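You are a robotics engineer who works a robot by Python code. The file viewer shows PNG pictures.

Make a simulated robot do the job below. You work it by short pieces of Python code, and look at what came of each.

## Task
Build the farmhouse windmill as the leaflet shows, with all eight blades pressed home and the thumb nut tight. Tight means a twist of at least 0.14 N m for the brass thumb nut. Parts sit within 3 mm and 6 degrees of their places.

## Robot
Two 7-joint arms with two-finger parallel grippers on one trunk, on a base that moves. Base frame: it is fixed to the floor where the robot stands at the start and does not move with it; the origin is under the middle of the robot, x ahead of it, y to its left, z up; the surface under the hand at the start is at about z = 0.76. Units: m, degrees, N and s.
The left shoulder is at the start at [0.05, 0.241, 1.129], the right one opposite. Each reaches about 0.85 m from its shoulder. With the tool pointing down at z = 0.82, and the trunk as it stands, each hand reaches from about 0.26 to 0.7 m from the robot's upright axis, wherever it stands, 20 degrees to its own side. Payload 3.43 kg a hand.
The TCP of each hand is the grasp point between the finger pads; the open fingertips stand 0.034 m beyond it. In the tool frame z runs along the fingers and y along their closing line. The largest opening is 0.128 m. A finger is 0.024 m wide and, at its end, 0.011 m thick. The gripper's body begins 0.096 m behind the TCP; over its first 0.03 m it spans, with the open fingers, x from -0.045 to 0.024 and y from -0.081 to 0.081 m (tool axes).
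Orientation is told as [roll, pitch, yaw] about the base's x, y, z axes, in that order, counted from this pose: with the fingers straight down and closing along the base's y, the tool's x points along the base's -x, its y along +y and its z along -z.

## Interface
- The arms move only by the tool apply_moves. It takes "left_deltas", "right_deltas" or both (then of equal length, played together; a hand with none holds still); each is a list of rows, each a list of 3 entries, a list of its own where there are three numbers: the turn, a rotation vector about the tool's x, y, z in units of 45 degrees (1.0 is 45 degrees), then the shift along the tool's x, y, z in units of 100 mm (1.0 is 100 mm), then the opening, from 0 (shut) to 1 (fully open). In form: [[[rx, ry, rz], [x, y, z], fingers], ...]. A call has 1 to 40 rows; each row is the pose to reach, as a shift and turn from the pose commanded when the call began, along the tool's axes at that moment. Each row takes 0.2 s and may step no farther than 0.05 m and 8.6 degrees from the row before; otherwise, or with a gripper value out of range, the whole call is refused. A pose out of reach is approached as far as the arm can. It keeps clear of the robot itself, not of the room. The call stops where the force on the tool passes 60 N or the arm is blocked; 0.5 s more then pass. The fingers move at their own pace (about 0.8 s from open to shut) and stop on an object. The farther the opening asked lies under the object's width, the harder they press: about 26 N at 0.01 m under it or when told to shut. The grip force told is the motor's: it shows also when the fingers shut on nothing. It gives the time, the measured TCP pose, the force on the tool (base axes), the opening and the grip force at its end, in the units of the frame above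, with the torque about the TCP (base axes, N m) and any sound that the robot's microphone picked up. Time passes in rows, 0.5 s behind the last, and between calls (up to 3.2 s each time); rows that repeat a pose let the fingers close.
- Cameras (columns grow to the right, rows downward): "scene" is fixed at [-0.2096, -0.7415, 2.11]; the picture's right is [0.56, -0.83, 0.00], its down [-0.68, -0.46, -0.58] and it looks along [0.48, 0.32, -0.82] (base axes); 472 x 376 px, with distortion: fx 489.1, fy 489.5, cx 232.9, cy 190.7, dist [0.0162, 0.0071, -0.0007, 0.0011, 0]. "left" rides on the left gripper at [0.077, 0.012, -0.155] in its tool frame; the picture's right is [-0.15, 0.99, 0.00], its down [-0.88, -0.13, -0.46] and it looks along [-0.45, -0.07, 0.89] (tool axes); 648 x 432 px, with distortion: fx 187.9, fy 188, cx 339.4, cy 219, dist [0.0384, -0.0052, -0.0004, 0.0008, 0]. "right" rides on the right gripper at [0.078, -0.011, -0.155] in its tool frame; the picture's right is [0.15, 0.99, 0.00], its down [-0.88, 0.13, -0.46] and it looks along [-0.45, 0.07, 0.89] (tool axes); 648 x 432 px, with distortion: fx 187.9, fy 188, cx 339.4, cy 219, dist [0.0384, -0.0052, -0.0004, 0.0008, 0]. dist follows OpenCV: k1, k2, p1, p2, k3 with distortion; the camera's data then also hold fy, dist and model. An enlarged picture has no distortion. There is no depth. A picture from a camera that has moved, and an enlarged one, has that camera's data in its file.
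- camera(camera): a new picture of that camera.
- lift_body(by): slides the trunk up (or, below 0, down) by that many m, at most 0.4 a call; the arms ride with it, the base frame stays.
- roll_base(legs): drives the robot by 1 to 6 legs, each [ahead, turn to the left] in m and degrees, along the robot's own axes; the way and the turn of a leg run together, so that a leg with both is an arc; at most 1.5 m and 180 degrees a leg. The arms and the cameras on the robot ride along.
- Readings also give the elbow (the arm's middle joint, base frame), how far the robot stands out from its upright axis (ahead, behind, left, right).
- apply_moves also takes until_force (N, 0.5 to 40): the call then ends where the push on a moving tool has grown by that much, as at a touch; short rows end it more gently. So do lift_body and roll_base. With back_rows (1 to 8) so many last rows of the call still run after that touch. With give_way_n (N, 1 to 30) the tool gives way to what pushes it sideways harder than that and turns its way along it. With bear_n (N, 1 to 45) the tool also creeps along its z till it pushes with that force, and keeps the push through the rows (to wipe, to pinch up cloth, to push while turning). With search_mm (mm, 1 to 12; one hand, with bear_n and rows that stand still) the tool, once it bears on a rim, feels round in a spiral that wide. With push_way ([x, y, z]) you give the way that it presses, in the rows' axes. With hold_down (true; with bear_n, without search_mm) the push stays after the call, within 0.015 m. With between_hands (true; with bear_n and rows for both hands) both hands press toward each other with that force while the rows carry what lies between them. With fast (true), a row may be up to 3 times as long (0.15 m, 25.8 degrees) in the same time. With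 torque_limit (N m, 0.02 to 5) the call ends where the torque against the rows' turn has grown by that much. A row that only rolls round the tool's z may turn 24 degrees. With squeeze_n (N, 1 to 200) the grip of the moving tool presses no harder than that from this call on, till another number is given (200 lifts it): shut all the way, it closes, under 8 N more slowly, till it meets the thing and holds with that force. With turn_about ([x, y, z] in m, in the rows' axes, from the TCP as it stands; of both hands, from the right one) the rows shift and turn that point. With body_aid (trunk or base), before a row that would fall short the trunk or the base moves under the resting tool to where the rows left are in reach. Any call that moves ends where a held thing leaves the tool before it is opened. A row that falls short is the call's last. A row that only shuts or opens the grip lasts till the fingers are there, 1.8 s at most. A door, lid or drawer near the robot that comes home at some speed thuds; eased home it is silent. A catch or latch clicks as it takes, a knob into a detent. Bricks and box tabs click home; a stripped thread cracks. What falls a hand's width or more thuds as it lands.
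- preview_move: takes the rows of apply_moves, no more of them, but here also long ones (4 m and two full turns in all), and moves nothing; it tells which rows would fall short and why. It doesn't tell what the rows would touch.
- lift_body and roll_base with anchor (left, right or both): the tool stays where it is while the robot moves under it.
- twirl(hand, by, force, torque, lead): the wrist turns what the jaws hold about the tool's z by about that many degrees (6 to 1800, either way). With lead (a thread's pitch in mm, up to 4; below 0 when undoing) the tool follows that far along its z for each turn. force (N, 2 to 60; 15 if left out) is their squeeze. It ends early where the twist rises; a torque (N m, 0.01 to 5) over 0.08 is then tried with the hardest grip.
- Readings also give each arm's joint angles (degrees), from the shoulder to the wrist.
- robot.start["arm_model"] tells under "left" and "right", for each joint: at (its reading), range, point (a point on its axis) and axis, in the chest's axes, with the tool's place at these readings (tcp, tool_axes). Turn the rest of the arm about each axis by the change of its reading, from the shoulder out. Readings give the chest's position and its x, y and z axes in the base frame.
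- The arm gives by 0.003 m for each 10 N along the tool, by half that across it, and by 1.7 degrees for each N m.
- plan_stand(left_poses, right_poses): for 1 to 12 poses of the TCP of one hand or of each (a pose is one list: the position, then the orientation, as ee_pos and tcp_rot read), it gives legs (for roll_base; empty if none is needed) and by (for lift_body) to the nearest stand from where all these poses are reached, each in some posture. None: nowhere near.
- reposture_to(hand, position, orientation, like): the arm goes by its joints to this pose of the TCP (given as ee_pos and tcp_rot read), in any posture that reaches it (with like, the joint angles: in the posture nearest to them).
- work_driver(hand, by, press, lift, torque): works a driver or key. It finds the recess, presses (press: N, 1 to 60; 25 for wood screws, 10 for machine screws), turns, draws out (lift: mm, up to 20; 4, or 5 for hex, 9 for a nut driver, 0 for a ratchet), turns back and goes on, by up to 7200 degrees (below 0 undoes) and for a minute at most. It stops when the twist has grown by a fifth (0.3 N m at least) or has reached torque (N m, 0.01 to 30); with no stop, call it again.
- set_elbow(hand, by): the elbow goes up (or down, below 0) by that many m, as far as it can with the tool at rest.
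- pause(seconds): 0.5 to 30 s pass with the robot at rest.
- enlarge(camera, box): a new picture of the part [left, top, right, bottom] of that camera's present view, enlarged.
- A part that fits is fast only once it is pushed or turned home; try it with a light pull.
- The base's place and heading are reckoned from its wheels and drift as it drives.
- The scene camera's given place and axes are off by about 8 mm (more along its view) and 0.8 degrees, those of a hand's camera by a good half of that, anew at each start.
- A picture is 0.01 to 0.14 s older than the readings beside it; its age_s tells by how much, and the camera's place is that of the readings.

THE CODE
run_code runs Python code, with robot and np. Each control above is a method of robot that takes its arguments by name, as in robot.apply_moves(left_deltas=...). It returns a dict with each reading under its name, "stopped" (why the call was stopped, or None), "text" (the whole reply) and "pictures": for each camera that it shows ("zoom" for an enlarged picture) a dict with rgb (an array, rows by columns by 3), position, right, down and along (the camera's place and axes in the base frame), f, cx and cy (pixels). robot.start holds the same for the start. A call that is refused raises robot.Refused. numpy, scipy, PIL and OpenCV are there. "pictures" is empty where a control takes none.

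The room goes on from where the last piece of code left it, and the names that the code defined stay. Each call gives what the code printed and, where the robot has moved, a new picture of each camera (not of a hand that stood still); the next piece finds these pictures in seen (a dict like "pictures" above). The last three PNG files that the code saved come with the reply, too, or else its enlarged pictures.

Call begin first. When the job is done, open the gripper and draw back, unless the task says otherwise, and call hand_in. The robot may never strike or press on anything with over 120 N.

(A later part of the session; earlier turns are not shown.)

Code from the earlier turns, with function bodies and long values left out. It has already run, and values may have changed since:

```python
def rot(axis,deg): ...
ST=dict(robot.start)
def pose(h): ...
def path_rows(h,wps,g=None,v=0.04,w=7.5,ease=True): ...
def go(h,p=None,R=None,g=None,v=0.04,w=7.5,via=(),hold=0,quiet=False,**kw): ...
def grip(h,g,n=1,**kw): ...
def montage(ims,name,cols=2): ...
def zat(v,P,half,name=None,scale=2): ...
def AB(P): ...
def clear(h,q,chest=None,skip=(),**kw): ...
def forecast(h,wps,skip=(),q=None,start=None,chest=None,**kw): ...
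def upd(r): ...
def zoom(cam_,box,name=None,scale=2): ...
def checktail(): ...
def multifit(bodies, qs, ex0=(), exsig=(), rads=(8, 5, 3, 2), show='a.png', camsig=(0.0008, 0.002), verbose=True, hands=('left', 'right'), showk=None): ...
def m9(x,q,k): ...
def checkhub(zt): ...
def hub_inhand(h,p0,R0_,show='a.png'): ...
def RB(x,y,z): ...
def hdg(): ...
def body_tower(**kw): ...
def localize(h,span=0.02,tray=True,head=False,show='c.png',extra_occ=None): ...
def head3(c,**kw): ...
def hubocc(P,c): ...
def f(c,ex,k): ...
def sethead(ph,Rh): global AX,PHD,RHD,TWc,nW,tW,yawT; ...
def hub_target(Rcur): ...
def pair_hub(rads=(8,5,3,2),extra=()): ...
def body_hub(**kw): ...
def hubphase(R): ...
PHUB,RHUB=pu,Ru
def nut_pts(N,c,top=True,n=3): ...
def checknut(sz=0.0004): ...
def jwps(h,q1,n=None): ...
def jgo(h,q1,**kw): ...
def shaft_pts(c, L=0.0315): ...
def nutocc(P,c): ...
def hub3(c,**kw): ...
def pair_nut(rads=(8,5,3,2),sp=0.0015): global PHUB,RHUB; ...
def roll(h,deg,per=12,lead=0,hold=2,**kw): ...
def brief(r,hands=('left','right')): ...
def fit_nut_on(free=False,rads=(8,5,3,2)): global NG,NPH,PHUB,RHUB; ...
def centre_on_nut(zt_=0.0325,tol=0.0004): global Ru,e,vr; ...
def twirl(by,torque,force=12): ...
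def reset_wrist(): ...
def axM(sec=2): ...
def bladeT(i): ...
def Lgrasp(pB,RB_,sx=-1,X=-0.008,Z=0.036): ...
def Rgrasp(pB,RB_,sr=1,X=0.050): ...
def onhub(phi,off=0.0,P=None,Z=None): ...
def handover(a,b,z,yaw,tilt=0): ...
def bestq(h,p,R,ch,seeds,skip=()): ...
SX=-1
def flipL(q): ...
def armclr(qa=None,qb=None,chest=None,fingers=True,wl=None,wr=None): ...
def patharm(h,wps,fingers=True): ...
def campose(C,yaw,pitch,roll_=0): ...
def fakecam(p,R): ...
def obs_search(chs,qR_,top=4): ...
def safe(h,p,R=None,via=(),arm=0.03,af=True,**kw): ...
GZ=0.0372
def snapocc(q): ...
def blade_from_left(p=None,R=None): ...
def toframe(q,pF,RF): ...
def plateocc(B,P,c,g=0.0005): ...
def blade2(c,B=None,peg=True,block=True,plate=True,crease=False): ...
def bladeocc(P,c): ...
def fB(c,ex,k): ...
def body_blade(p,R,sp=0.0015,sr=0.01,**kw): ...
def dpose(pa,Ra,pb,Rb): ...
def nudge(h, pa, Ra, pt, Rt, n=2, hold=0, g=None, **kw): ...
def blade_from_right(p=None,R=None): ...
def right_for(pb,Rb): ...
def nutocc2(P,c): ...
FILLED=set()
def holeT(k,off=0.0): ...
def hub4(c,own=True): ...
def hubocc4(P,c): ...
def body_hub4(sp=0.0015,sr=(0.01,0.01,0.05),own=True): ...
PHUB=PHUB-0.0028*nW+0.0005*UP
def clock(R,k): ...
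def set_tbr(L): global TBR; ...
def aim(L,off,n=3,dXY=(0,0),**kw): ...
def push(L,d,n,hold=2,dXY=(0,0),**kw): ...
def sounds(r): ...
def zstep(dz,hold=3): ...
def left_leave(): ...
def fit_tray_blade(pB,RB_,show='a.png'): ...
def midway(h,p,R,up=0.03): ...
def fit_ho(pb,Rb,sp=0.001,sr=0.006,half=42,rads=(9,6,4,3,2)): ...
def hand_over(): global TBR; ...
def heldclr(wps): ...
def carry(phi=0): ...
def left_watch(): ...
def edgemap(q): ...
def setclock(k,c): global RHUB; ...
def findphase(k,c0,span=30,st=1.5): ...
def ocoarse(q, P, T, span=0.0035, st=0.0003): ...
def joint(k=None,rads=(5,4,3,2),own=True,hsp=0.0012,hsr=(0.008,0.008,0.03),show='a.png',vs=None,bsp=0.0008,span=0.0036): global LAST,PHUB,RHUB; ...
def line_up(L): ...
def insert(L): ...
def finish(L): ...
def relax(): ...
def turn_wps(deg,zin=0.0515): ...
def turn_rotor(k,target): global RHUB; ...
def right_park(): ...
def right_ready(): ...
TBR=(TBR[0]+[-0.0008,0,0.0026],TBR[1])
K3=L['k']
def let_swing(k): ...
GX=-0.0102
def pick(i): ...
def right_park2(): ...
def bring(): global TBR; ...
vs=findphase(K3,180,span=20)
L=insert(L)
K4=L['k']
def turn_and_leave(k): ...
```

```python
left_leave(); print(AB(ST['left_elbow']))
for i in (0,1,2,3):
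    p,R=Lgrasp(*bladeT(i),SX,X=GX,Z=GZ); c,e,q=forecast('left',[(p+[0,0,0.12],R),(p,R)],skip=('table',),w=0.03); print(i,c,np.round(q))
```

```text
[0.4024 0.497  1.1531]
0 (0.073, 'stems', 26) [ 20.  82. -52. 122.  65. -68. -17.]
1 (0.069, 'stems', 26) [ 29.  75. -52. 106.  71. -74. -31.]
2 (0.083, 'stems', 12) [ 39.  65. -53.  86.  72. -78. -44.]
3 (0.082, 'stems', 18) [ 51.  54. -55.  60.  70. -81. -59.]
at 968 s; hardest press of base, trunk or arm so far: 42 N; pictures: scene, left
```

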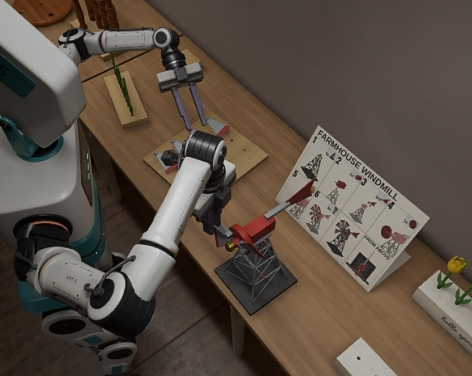

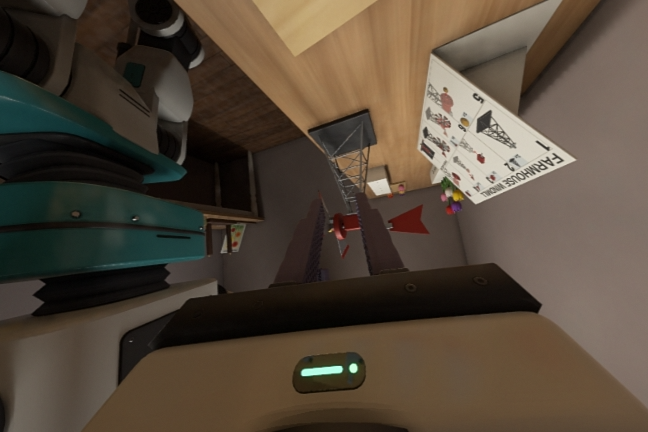

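```python
upd(robot.set_elbow(hand='left',by=0.04)); print(AB(ST['left_elbow']),ST['left_joint angles'])
pick(3)
print(clear('left',ST['left_joint angles'],w=0.012))
```

```text
[0.4046 0.506  1.1955] [63.4, 77.6, -60.6, 107.9, 131.9, -62.4, -61.5]
fit ['93/93 med0.20 in77', '55/93 med0.52 in40']
blade vs map [-0.18  0.57 -0.37] [ 0.05 -0.02 -0.21]
fit ['72/72 med0.35 in60', '45/72 med0.60 in32']
tool off [ 0.02 -0.71 -4.54] [ 0.01  0.19 -0.08]
fit ['72/72 med0.36 in59', '44/72 med0.44 in32']
tool off [ 0.36 -0.64 -1.13] [-0.2  -0.16 -0.05]
t=976.7 stopped=None
 left abz=[0.7269 0.3074 0.8162] rot=[   0.3   -0.2 -102. ] Fabz=[-0.7  0.3  0.4] M=[-0.01 -0.    0.01] w=0.0118 g=25.4 q=[ 62  56 -76  60  82 -73 -57]
t=978.4 stopped=None
 left abz=[0.7286 0.3072 0.8364] rot=[   0.3   -0.2 -102. ] Fabz=[0.9 0.8 0.1] M=[-0.03 -0.01 -0.01] w=0.0118 g=25.6 q=[ 63  58 -75  62  81 -76 -56]
(0.128, 'table', 44)
at 979 s; hardest press of base, trunk or arm so far: 42 N; pictures: scene, left, a.png
```

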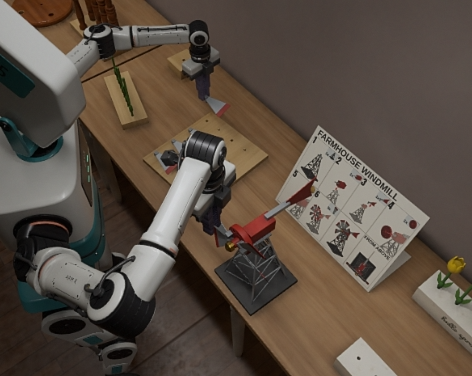

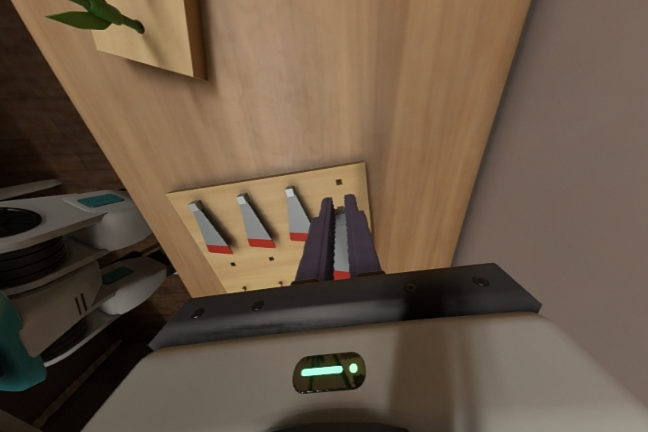

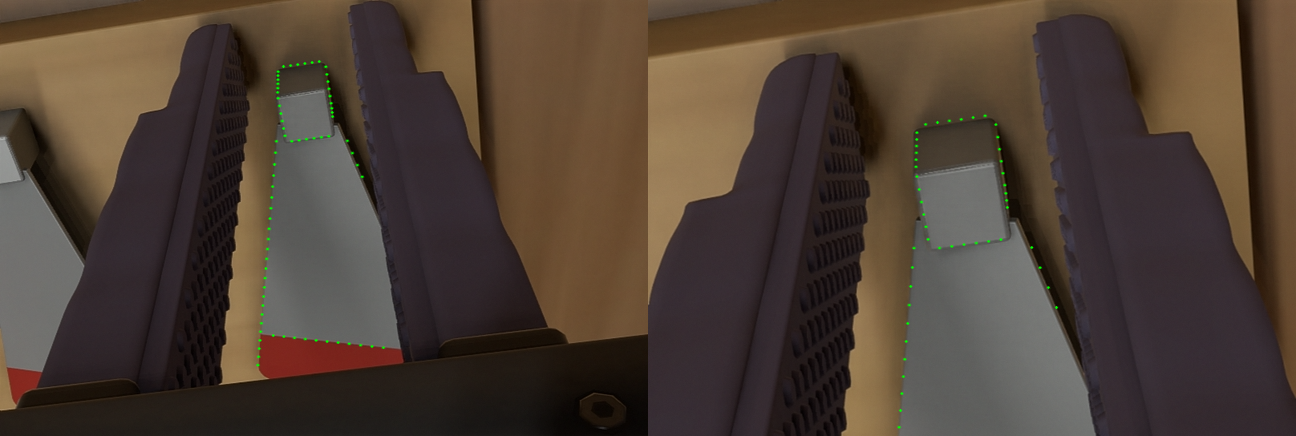

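```python
bring()
vs=findphase(K4,44,span=16)
L=joint(vs=vs); L=joint(k=L['k'])
print([(k,round(float(clock(RHUB,k)),1)) for k in FILLED])
```

```text
t=983.2 stopped=None
 right abz=[ 0.4926 -0.0837  1.1908] rot=[-33.6  10.  162.7] Fabz=[ 0.3  0.2 -0.1] M=[-0.   -0.03  0.01] w=0.0257 g=0.1 q=[ 129   17 -118   82  -22   62   15]
  forecast (0.024, 'rotor', 45) now (0.094, 'rotor', 24)
fit ['105/108 med0.20 in103']
blade vs left hand [-0.02 -0.28 -0.24] [-0.26  0.56  0.32]
fit ['73/83 med0.22 in71']
right tool off [ 0.7  -0.49 -5.08] [-0.12 -0.39 -0.  ]
fit ['74/84 med0.17 in71']
right tool off [-0.56 -0.43 -0.59] [0.23 0.21 0.23]
t=992.0 stopped=None
 right abz=[ 0.5146 -0.0051  1.0805] rot=[-34.7  10.  161.8] Fabz=[-0.6 -0.4  0.7] M=[-0.06 -0.02  0.04] w=0.0011 g=26.1 q=[ 120    6 -122   84  -23   44   17]
t=993.0 stopped=None
 left abz=[0.5297 0.0517 1.0442] rot=[   0.2  -54.9 -122.8] Fabz=[-0.   0.1  0.9] M=[-0.   -0.02 -0.01] w=0.0321 g=0.1 q=[ 60  73 -62 111 125 -55 -58]
TBR [-3.2898 11.4127 51.5338]
held (0.016, 'rotor') ((0.024, 'rotor', 39), np.float64(6.763100631166216e-16), array([ 133.3219,   46.7571, -113.4588,  107.675 ,  -60.3202,   90.586 ,  -77.2434])) (0.059, 0.088)
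t=998.7 stopped=None
 right abz=[ 0.3364 -0.2968  1.1449] rot=[  0.7  -0.3 -89.9] Fabz=[ 0.6 -0.6  0.9] M=[-0.05  0.02  0.  ] w=0.0011 g=26.1 q=[ 133   47 -114  108  -61   90  -77]
  forecast (0.025, 'rotor', 39) now (0.023, 'rotor', 39)
t=1001.6 stopped=None
 left abz=[ 0.254  -0.2603  1.0824] rot=[  20.1  -54.6 -143.4] Fabz=[ 0.1 -0.1  0. ] M=[ 0.01 -0.03  0.02] w=0.0128 g=0.1 q=[ 71   6 -78 119  46 -59  22]
  forecast (0.038, 'rotor', 24) now (0.04, 'rotor', 24)
phase of 4 44.5 score 54.9 median 38.0
fit ['193/256 med0.22 in175', '204/458 med0.37 in181', '153/458 med0.27 in140']
 coarse [([-0.4, 0.5, -0.2], 1.58, 1.57), ([0.8, -0.4, 2.3], 1.38, 1.32), ([-0.0, 0.0, -0.6], 1.58, 1.25)] blade vs prior [ 0.5   0.2  -0.09] [ 0.13 -0.03 -0.02]
hole 5 clock 0.7 seat [18.04  1.9  55.45] tip [18.22  2.1  43.45] ang [ 0.94 -0.9   0.95] hub abz [ 0.4039 -0.2994  1.0457] inhand [-3.7 11.6 53. ]
fit ['190/247 med0.20 in173', '200/453 med0.31 in177', '153/453 med0.33 in145']
 coarse [([-0.1, -0.3, 0.0], 1.59, 1.57), ([1.3, -0.1, 2.0], 1.53, 1.47), ([0.0, -0.0, 0.3], 1.58, 1.2)] blade vs prior [ 0.64  0.26 -0.02] [ 0.11 -0.02 -0.02]
hole 5 clock 0.7 seat [18.07  1.92 55.44] tip [18.25  2.12 43.45] ang [ 0.94 -0.88  0.94] hub abz [ 0.4038 -0.2995  1.0457] inhand [-3.6 11.5 52.9]
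[(0, -134.2), (3, 90.8), (4, 45.8), (7, -89.2)]
at 1004 s; hardest press of base, trunk or arm so far: 42 N; pictures: scene, right, left, a.png
```

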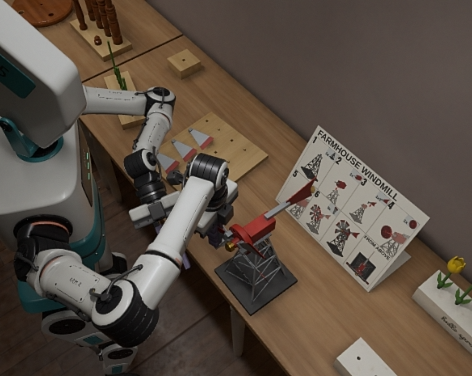

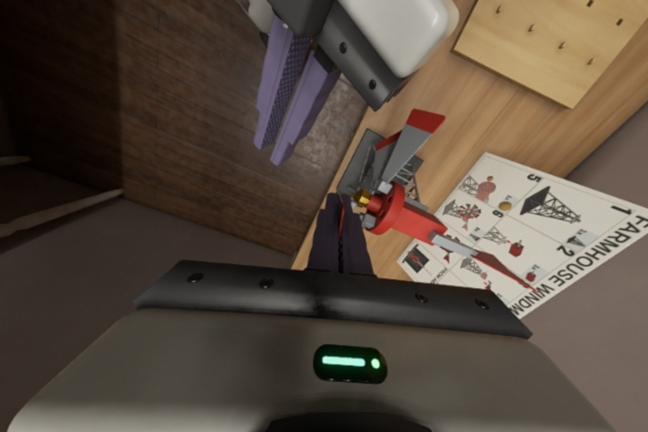

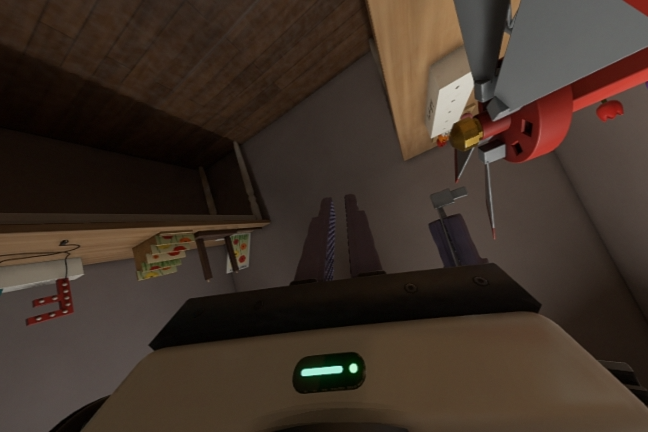

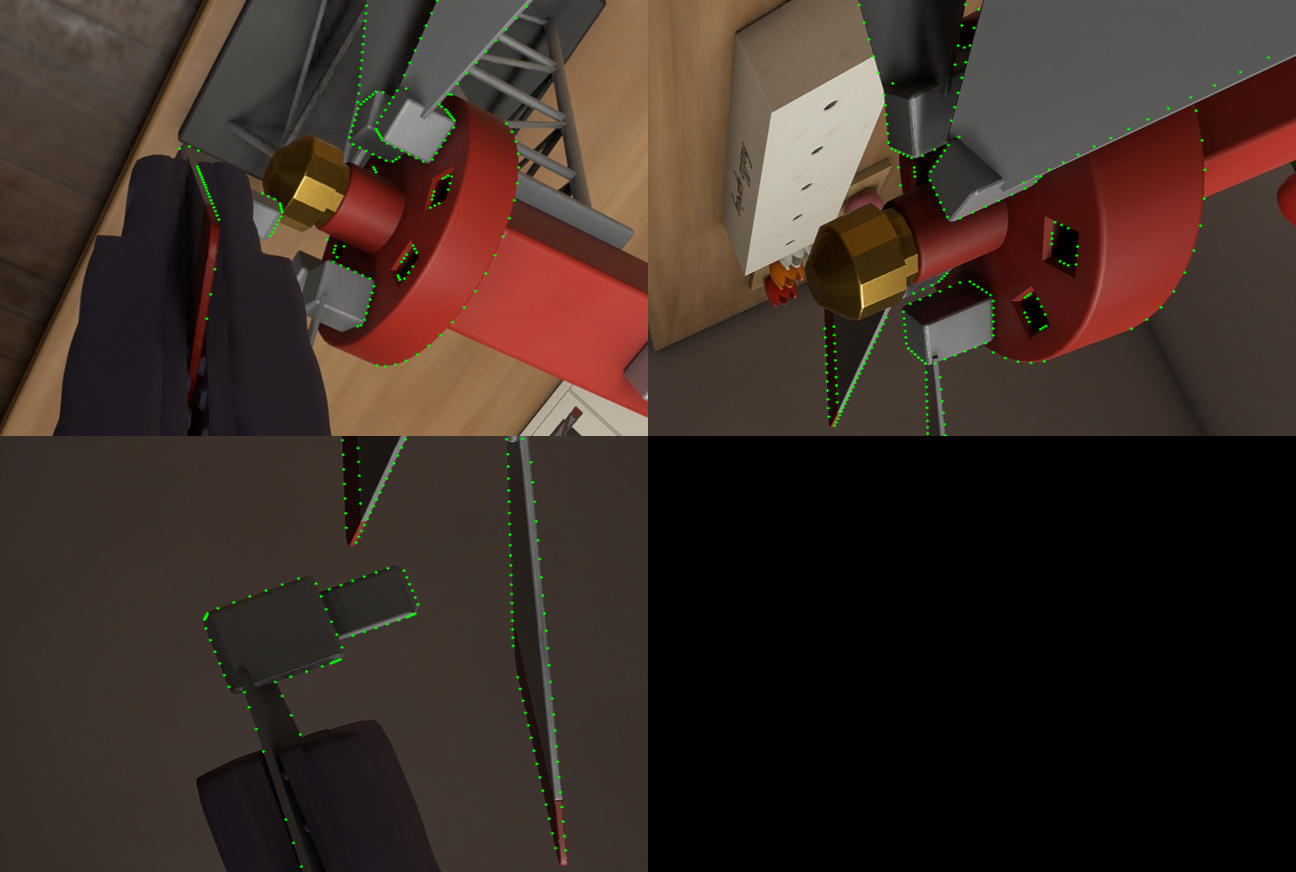

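```python
L=line_up(L)
```

```text
t=1005.5 stopped=None
 right abz=[ 0.3673 -0.3008  1.1295] rot=[  0.2   0.9 -90.7] Fabz=[ 0.   0.7 -0.5] M=[-0.01 -0.    0.  ] w=0.0011 g=26.3 q=[ 128   43 -114  102  -62   88  -79]
fit ['154/263 med0.21 in139', '224/384 med0.34 in197', '150/384 med0.33 in129']
 coarse [([-0.1, 0.9, -0.1], 1.56, 1.5), ([1.2, -0.4, 2.3], 1.51, 1.42), ([-0.0, 0.0, -0.6], 1.53, 1.21)] blade vs prior [-0.21 -0.1  -0.  ] [-0.07 -0.01  0.03]
hole 5 clock 0.7 seat [ 1.36 -1.57 24.4 ] tip [ 1.4  -1.68 12.4 ] ang [-0.54 -0.16 -0.01] hub abz [ 0.4036 -0.2988  1.0453] inhand [-3.7 11.5 53.1]
t=1007.4 stopped=None
 right abz=[ 0.3768 -0.299   1.1274] rot=[  0.    0.8 -90.6] Fabz=[ 0.4  0.1 -1. ] M=[-0.03  0.04 -0.02] w=0.0011 g=26.2 q=[ 128   41 -114  100  -62   88  -79]
fit ['155/257 med0.21 in135', '229/386 med0.35 in199', '156/386 med0.27 in132']
 coarse [([0.8, -0.5, 0.2], 1.58, 1.48), ([0.8, -0.4, 2.0], 1.54, 1.42), ([0.0, -0.0, 0.6], 1.58, 1.31)] blade vs prior [ 0.03 -0.01  0.09] [-0.11  0.02 -0.01]
hole 5 clock 0.6 seat [ 0.59  1.14 16.52] tip [0.62 1.12 4.52] ang [-0.09 -0.16 -0.04] hub abz [ 0.4044 -0.2995  1.0445] inhand [-3.7 11.4 53.1]
at 1008 s; hardest press of base, trunk or arm so far: 42 N; pictures: scene, right, a.png
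```

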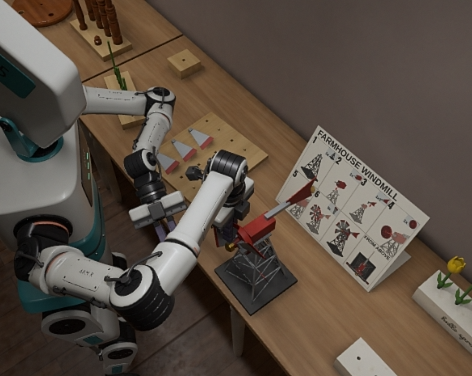

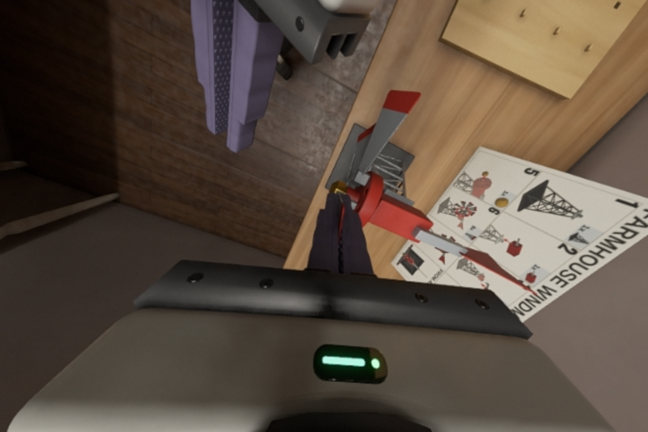

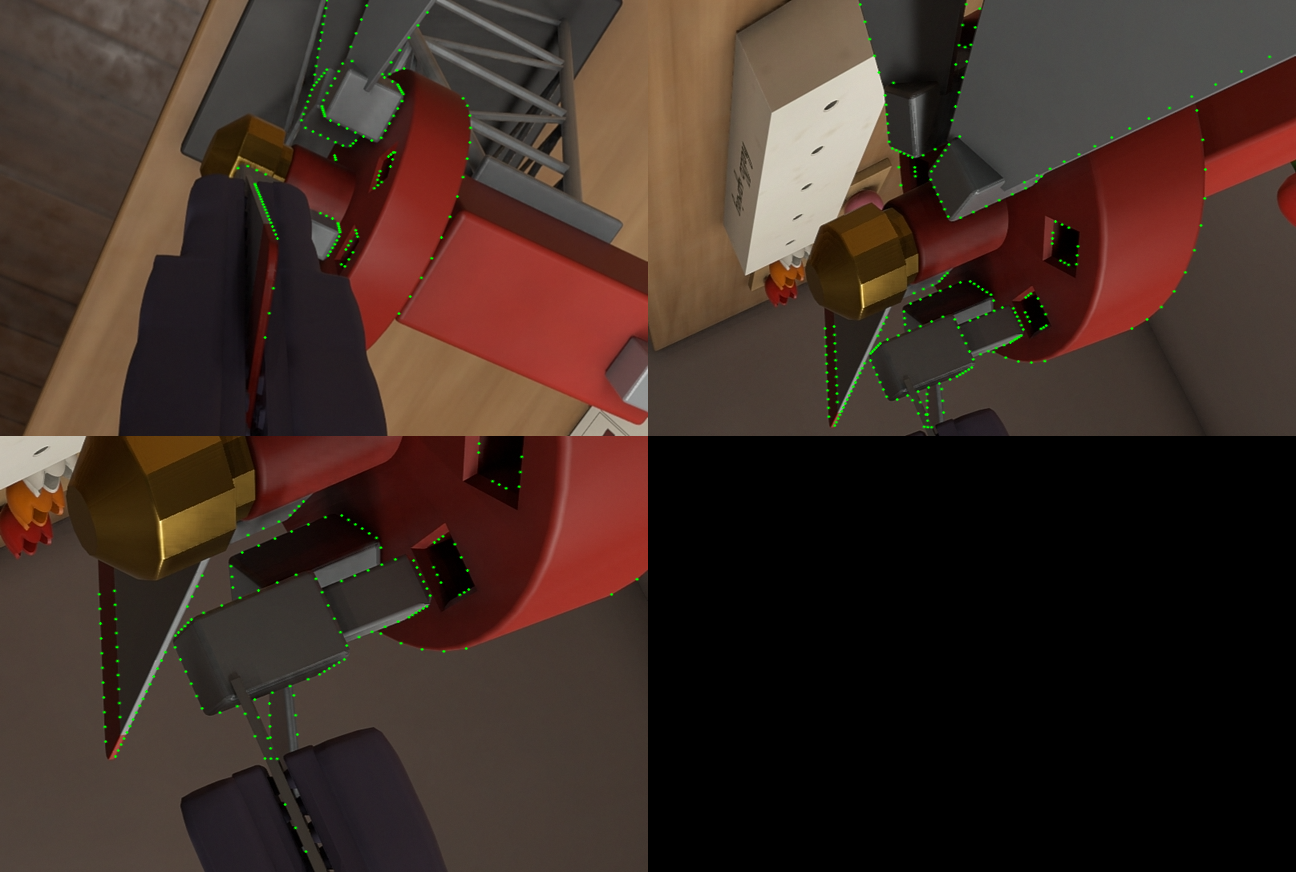

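```python
L=insert(L); K5=L['k']; FILLED.add(K5); relax()
let_swing(K5); right_park2()
z=zoom('left',[400,0,640,250],'z1.png',scale=1)
```

```text
t=1010.9 stopped=stopped in row 10 (right hand): the force on the tool changed by as much as was asked; the commanded pose now lies on the row's line, as far along as the tool got
 right abz=[ 0.3859 -0.3002  1.1275] rot=[  0.    0.8 -90.6] Fabz=[-0.6  0.4 -0.3] M=[-0.02  0.01 -0.02] w=0.0011 g=25.8 q=[ 127   40 -114   98  -62   88  -80]
  | stopped in row 10 (right hand): the force on the tool changed by as much as was asked; the commanded pose now lies on the row's line, as far along as the tool got
   F in hole axes [-0.3  0.3  0.6]
Traceback (most recent call last):
  File "code194", line 1, in <module>
    L=insert(L); K5=L['k']; FILLED.add(K5); relax()
  File "code178", line 12, in insert
    k=L['k']; set_tbr(L); r=push(L,L['d'][2]/1000-0.006,10,dXY=-(L['tip'][:2]-BIAS)/1000*0.8,until_force=3); assert not r['stopped'],r['stopped']
                                                                                                                    ^^^^^^^^^^^^^^^^
AssertionError: stopped in row 10 (right hand): the force on the tool changed by as much as was asked; the commanded pose now lies on the row's line, as far along as the tool got
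at 1011 s; hardest press of base, trunk or arm so far: 42 N; pictures: scene, right
```

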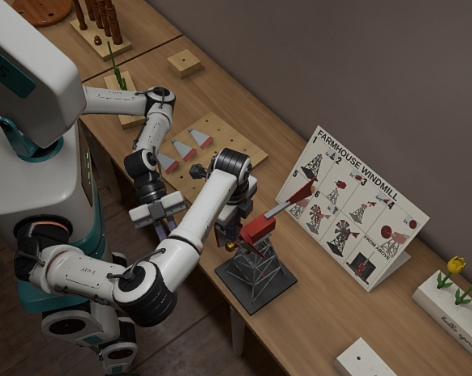

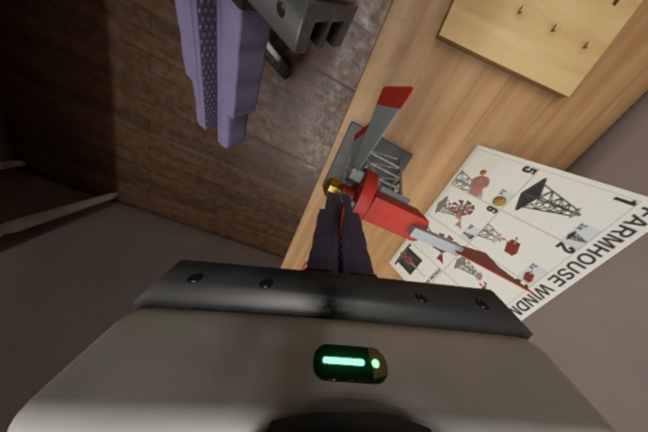

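```python
L=joint(k=L['k'])
```

```text
fit ['135/242 med0.24 in120', '209/385 med0.31 in181', '135/385 med0.28 in125']
 coarse [([0.5, -0.4, 0.1], 1.56, 1.49), ([1.4, -0.1, 2.0], 1.45, 1.31), ([-0.3, -0.1, -0.3], 1.6, 1.31)] blade vs prior [0.03 0.05 0.07] [-0.16  0.03 -0.11]
hole 5 clock 0.2 seat [0.45 0.6  8.57] tip [ 0.27  0.44 -3.43] ang [-0.76  0.86 -0.52] hub abz [ 0.4052 -0.2996  1.0448] inhand [-3.7 11.3 53. ]
at 1012 s; hardest press of base, trunk or arm so far: 42 N; pictures: scene, a.png
```

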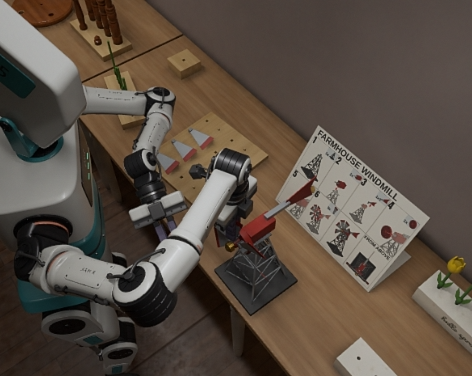

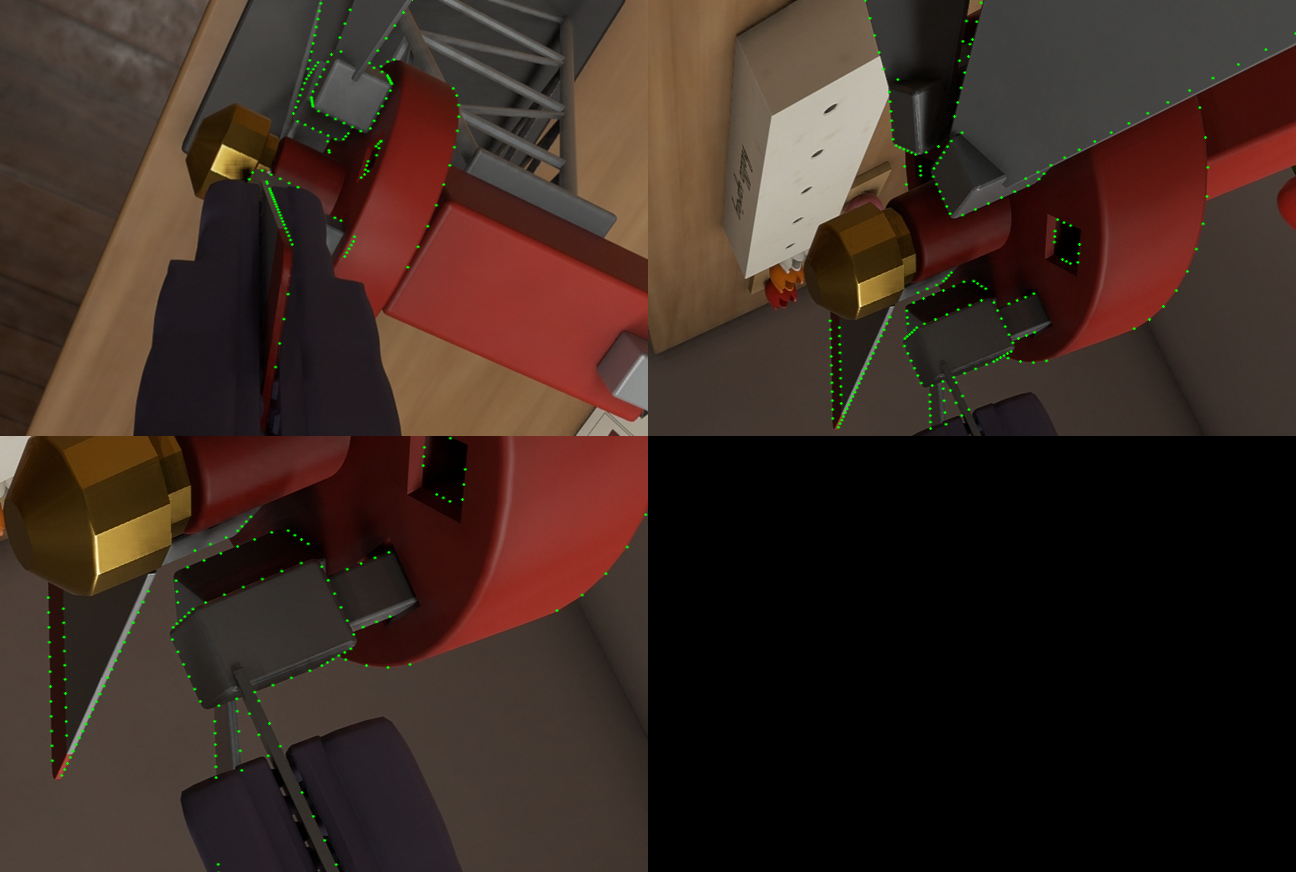

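```python
zstep(-0.0015,hold=2)
L=finish(L); K5=L['k']; FILLED.add(K5); relax()
let_swing(K5); right_park2()
z=zoom('left',[400,0,640,250],'z1.png',scale=1)
```

```text
dz -1.5 F [0.1 0.1 0.3] [ 0.3864 -0.2995  1.1271] [] 
  dz -1.5 F [-0.2 -0.3 -0.1] [ 0.3868 -0.3001  1.1265] [] 
  dz -1.5 F [-0.1  0.2 -0.1] [ 0.3893 -0.3004  1.1265] [] 
  dz -1.5 F [ 0.1  0.1 -0.1] [ 0.3907 -0.3004  1.1262] [] 
  dz -1.5 F [-0.4 -0.2  0.3] [ 0.3911 -0.2999  1.1264] [] 
  dz -1.5 F [-0.4 -0.9 -0.6] [ 0.3937 -0.3008  1.1276] ['heard: snap'] 
  dz -1.5 F [ 0.8 -0.2  1.5] [ 0.3948 -0.2985  1.1284] [] 
  dz -1.5 F [ 2.6 -0.7  5.3] [ 0.3953 -0.2983  1.1285] [] 
snap True
  dz 1.2 F [ 2.7 -0.9  3.4] [ 0.395  -0.2983  1.1284] [] 
  dz 1.2 F [1.5 0.4 3. ] [ 0.3948 -0.2985  1.1283] [] 
  dz 1.2 F [ 0.8 -0.4  0.7] [ 0.3945 -0.2984  1.1282] [] 
  dz 1.2 F [-0.8 -0.2 -0.5] [ 0.3914 -0.3005  1.1267] [] 
  dz 1.2 F [-0.8 -0.3 -2.9] [ 0.3912 -0.3006  1.1272] [] 
fit ['119/238 med0.22 in107', '212/413 med0.32 in180', '137/413 med0.34 in109']
 coarse [([-1.2, 0.1, -0.2], 1.46, 1.34), ([0.1, -0.2, 0.9], 1.43, 1.4), ([0.3, 0.1, -0.3], 1.57, 1.3)] blade vs prior [-0.12  0.01 -0.1 ] [-0.2  -0.08 -0.12]
hole 5 clock 0.3 seat [0.01 0.17 0.25] tip [  0.06   0.11 -11.75] ang [-0.3  -0.21 -0.26] hub abz [ 0.4038 -0.2996  1.0449] inhand [-3.7 11.5 53.2]
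  dz -1.8 F [ 0.2 -0.2 -0.6] [ 0.3927 -0.2999  1.1273] [] 
  F [ 0.6 -0.5 -0.7]
turned [1.8 0.2 0.1] [ 128.   33. -114.  100.  -66.   89.  -74.] None []
t=1028.4 stopped=None
 right abz=[ 0.3921 -0.2859  1.1272] rot=[ -2.9  -8.1 -90.2] Fabz=[ 0.4 -0.9 -0.4] M=[-0.05 -0.1  -0.02] w=0.0011 g=26.1 q=[ 128   33 -114  100  -67   89  -74]
t=1029.6 stopped=None
 right abz=[ 0.3922 -0.2874  1.1267] rot=[ -3.   -8.  -90.2] Fabz=[-0.2  0.8  0.3] M=[-0.01  0.01  0.  ] w=0.0578 g=0.1 q=[ 128   33 -114  100  -66   89  -74]
t=1030.9 stopped=None
 right abz=[ 0.3928 -0.2736  1.221 ] rot=[ -3.   -7.9 -90.2] Fabz=[ 0.2 -0.  -0.6] M=[0.02 0.01 0.01] w=0.0578 g=0.1 q=[ 135   29 -109   89  -59  100  -78]
t=1032.5 stopped=None
 right abz=[ 0.3455 -0.2715  1.2242] rot=[ -2.8  -8.1 -90.3] Fabz=[-0.1  0.3  0. ] M=[ 0.   -0.01  0.  ] w=0.0186 g=0.1 q=[ 139   36 -109  100  -57  101  -74]
at 1033 s; hardest press of base, trunk or arm so far: 42 N; pictures: scene, right, a.png, z1.png
```

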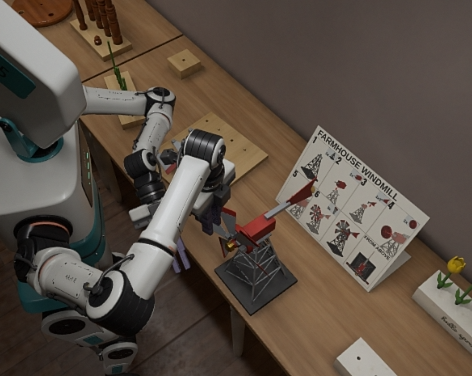

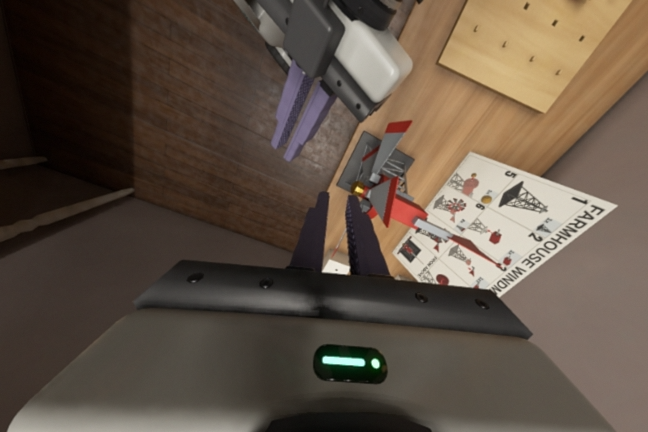

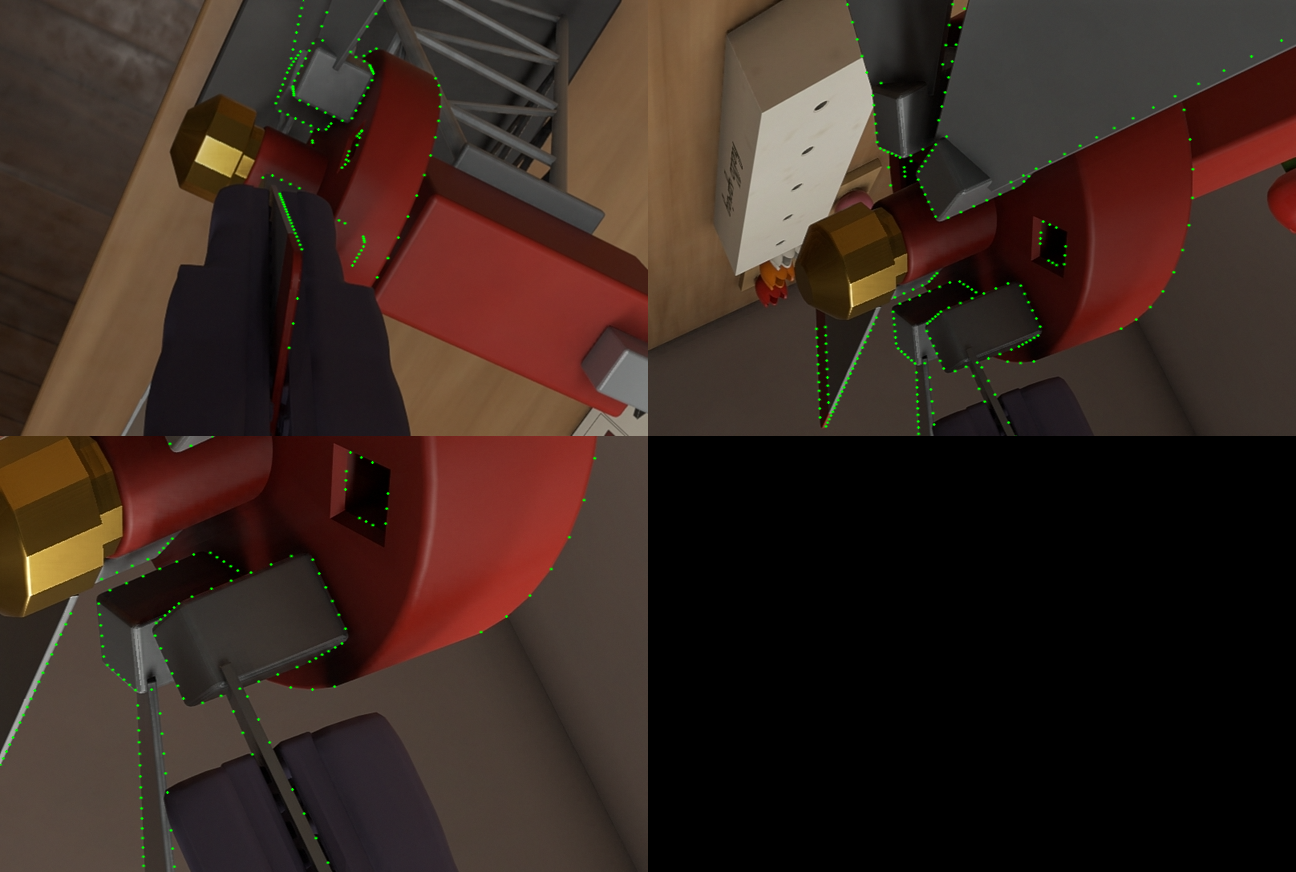

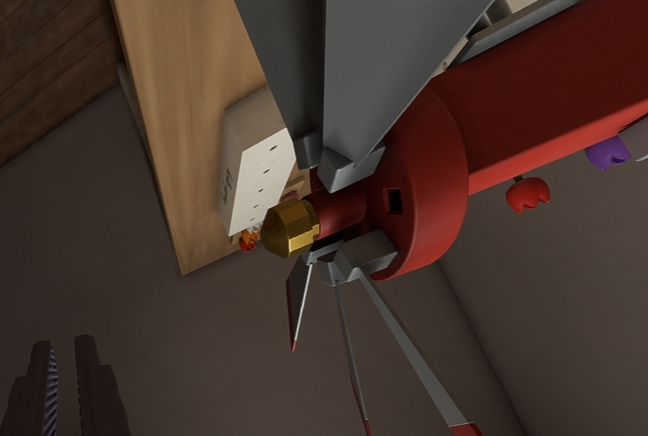

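```python
ims=[]
for i in range(4):
    ims.append(np.asarray(zoom('left',[400,0,640,250])['rgb'])); robot.pause(seconds=1.5)
montage(ims,'a.png',cols=2)
```

```text
at 1039 s; hardest press of base, trunk or arm so far: 42 N; pictures: scene, a.png
```

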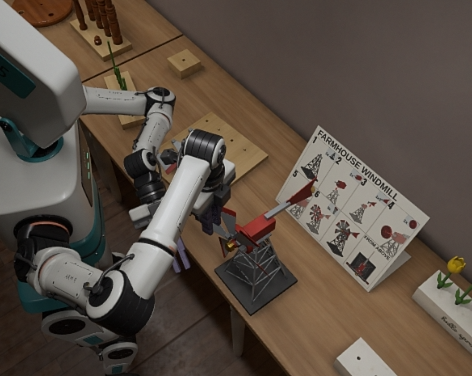

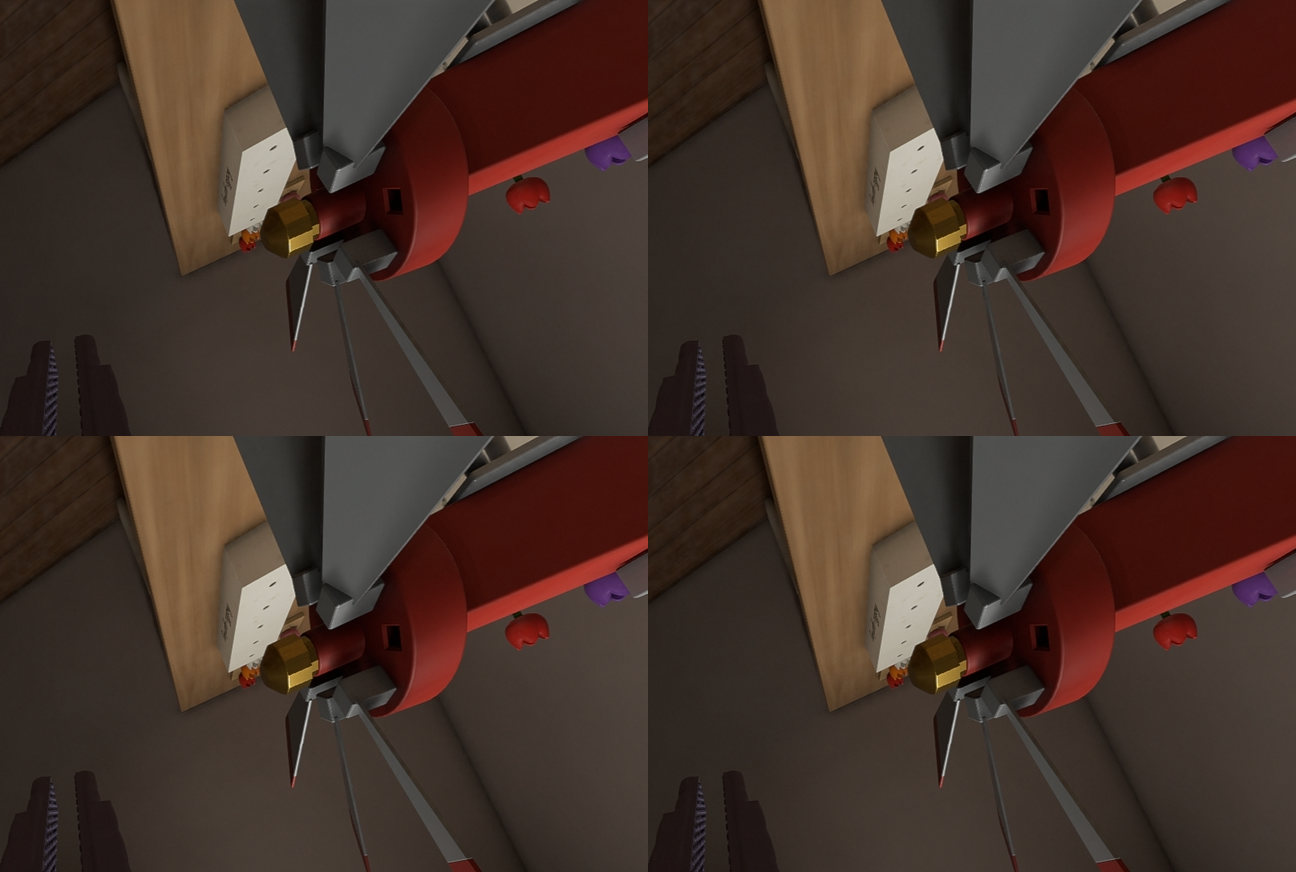

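```python
def rotorfit(k,c0,span=15,show='a.png'):
    global PHUB,RHUB
    v,vl=findphase(k,c0,span=span)
    qs=[zat(v,PHUB,70),zat(vl,PHUB,80)]
    P,T,U=hub4(RHUB.T@(qs[1]['position']-PHUB)); s=ocoarse(qs[1],(P@RHUB.T+PHUB)[U],(T@RHUB.T)[U],span=0.0045); qs[1]['position']=qs[1]['position']-s[0]
    (H,),_=multifit([body_hub4(0.0015,(0.008,0.008,0.03))],qs,rads=(7,5,3,2),camsig=(0.0015,0.003),show=show); PHUB,RHUB=H
    print('hub',np.round(AB(PHUB),4),'axis',np.round(AB(RHUB[:,2]),3),[(j,round(float(clock(RHUB,j)),1)) for j in sorted(FILLED)])
rotorfit(K5,-20)
zoom('scene',[170,170,330,320],'z1.png')
```

```text
phase of 5 -14.0 score 54.8 median 35.3
fit ['326/344 med0.34 in283', '242/435 med0.34 in218']
hub [ 0.404  -0.2989  1.0474] axis [-1.     0.019 -0.011] [(0, -150.4), (3, 74.8), (4, 29.6), (5, -15.4), (7, -105.2)]
at 1040 s; hardest press of base, trunk or arm so far: 42 N; pictures: scene, a.png, z1.png
```

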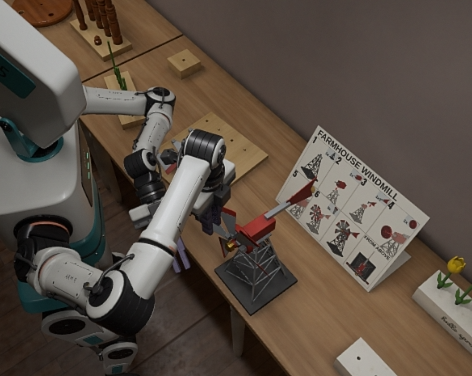

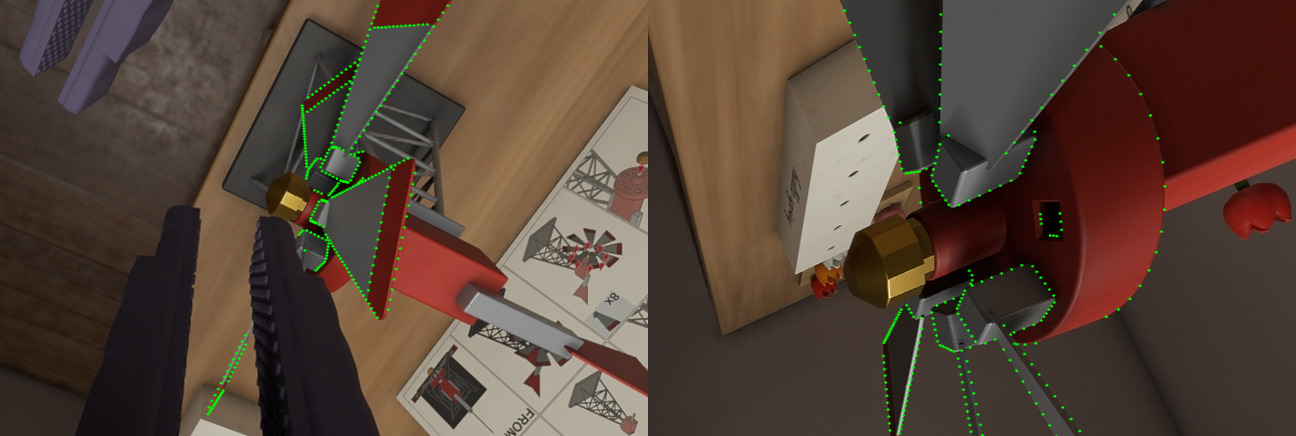

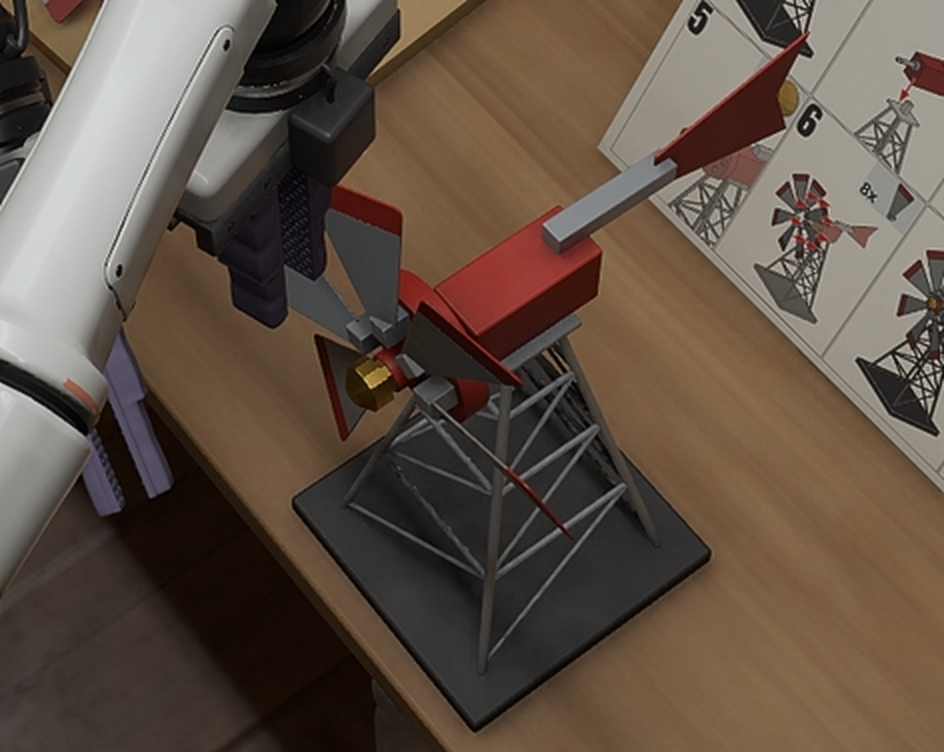

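```python
def seatT(k):
    t,Rk=holeT(k); return PHUB+RHUB@t,RHUB@Rk
pb,Rb=seatT(4)
pa_,Ra_=Rgrasp(pb,Rb,1,X=0.148); pg,Rg_=Rgrasp(pb,Rb,1,X=0.10)
Zr=RHUB[:,2]
wps=[(pa_+Zr*0.055,Ra_),(pa_,Ra_),(pg,Rg_)]+[(PHUB+rot(Zr,a)@(pg-PHUB),rot(Zr,a)@Rg_) for a in (10,20,30,38)]
for n in (1,2,3,7): print(forecast('right',wps[:n],skip=('rotor',) if n>2 else (),w=0.03),patharm('right',wps[:n]))
print(robot.preview_move(right_deltas=path_rows('right',wps,None,0.05,8))['text'])
```

```text
((0.018, 'rotor', 45), np.float64(1.6136321113826797e-15), array([ 124.3471,   56.024 , -107.8358,   77.0902,  -43.3007,  104.1989, -103.8491])) (0.077, 0.171)
((0.013, 'rotor', 45), np.float64(8.869103840082333e-15), array([ 120.1543,   45.3926, -107.7125,   63.2892,  -42.5763,  104.4615, -107.9003])) (0.077, 0.17)
((0.052, 'hub', 45), np.float64(8.869103840082333e-15), array([ 117.7525,   48.3877, -108.5283,   73.2708,  -43.4236,   96.6117, -105.0643])) (0.077, 0.17)
((0.051, 'hub', 45), np.float64(8.869103840082333e-15), array([ 133.2599,   31.975 , -113.1424,   96.3116,  -61.5563,   92.9464,  -75.4149])) (0.069, 0.129)
every row is in reach
at 1040 s; hardest press of base, trunk or arm so far: 42 N; pictures: scene
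```

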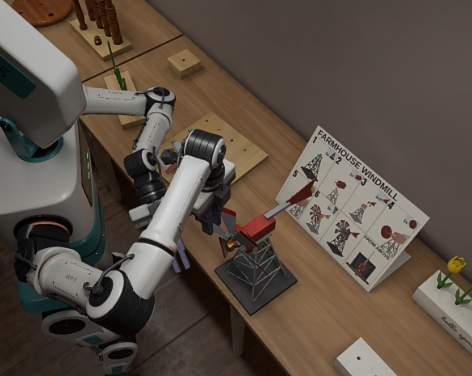

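```python
def take_blade(k,X=0.10):
    pb,Rb=seatT(k); Zr=RHUB[:,2]
    pa_,Ra_=Rgrasp(pb,Rb,1,X=0.15)
    safe('right',pa_,Ra_,via=[(pa_+Zr*0.055,Ra_)],g=0.25,minclr=0.008,arm=0.02)
    v,r_=fit_ho(pb,Rb,sp=0.002,sr=0.015,rads=(12,8,5,3,2)); print(dpose(pb,Rb,*r_))
    r=nudge('right',v['pa'],v['Ra'],*Rgrasp(*r_,1,X=X),n=5,until_force=3); assert not r['stopped']
    for it in range(4):
        v,r_=fit_ho(*r_,sr=0.005,half=45); pt,Rt=Rgrasp(*r_,1,X=X); d,a=dpose(pt,Rt,v['pa'],v['Ra']); print('right tool off',d,a)
        if abs(d[1])<0.8 and abs(d[0])<3 and abs(d[2])<3: break
        nudge('right',v['pa'],v['Ra'],v['pa']+0.75*(pt-v['pa']),Rt,n=2)
    return v,r_
v,r_=take_blade(4)
```

```text
t=1041.9 stopped=None
 right abz=[ 0.3894 -0.3869  1.2014] rot=[ 10.5  28.1 -87.8] Fabz=[ 0.1  0.4 -0.4] M=[0.01 0.   0.03] w=0.0315 g=0.0 q=[ 119   45 -106   63  -43  105 -108]
  forecast (0.015, 'rotor', 45) now (0.014, 'rotor', 45)
fit ['94/117 med0.29 in83']
(array([-1.26,  0.26,  0.39]), array([ 1.37, -0.09,  0.23]))
fit ['93/118 med0.24 in74']
right tool off [-1.36  0.31 -0.65] [-0.08  1.18 -0.02]
at 1045 s; hardest press of base, trunk or arm so far: 42 N; pictures: scene, right, a.png
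```

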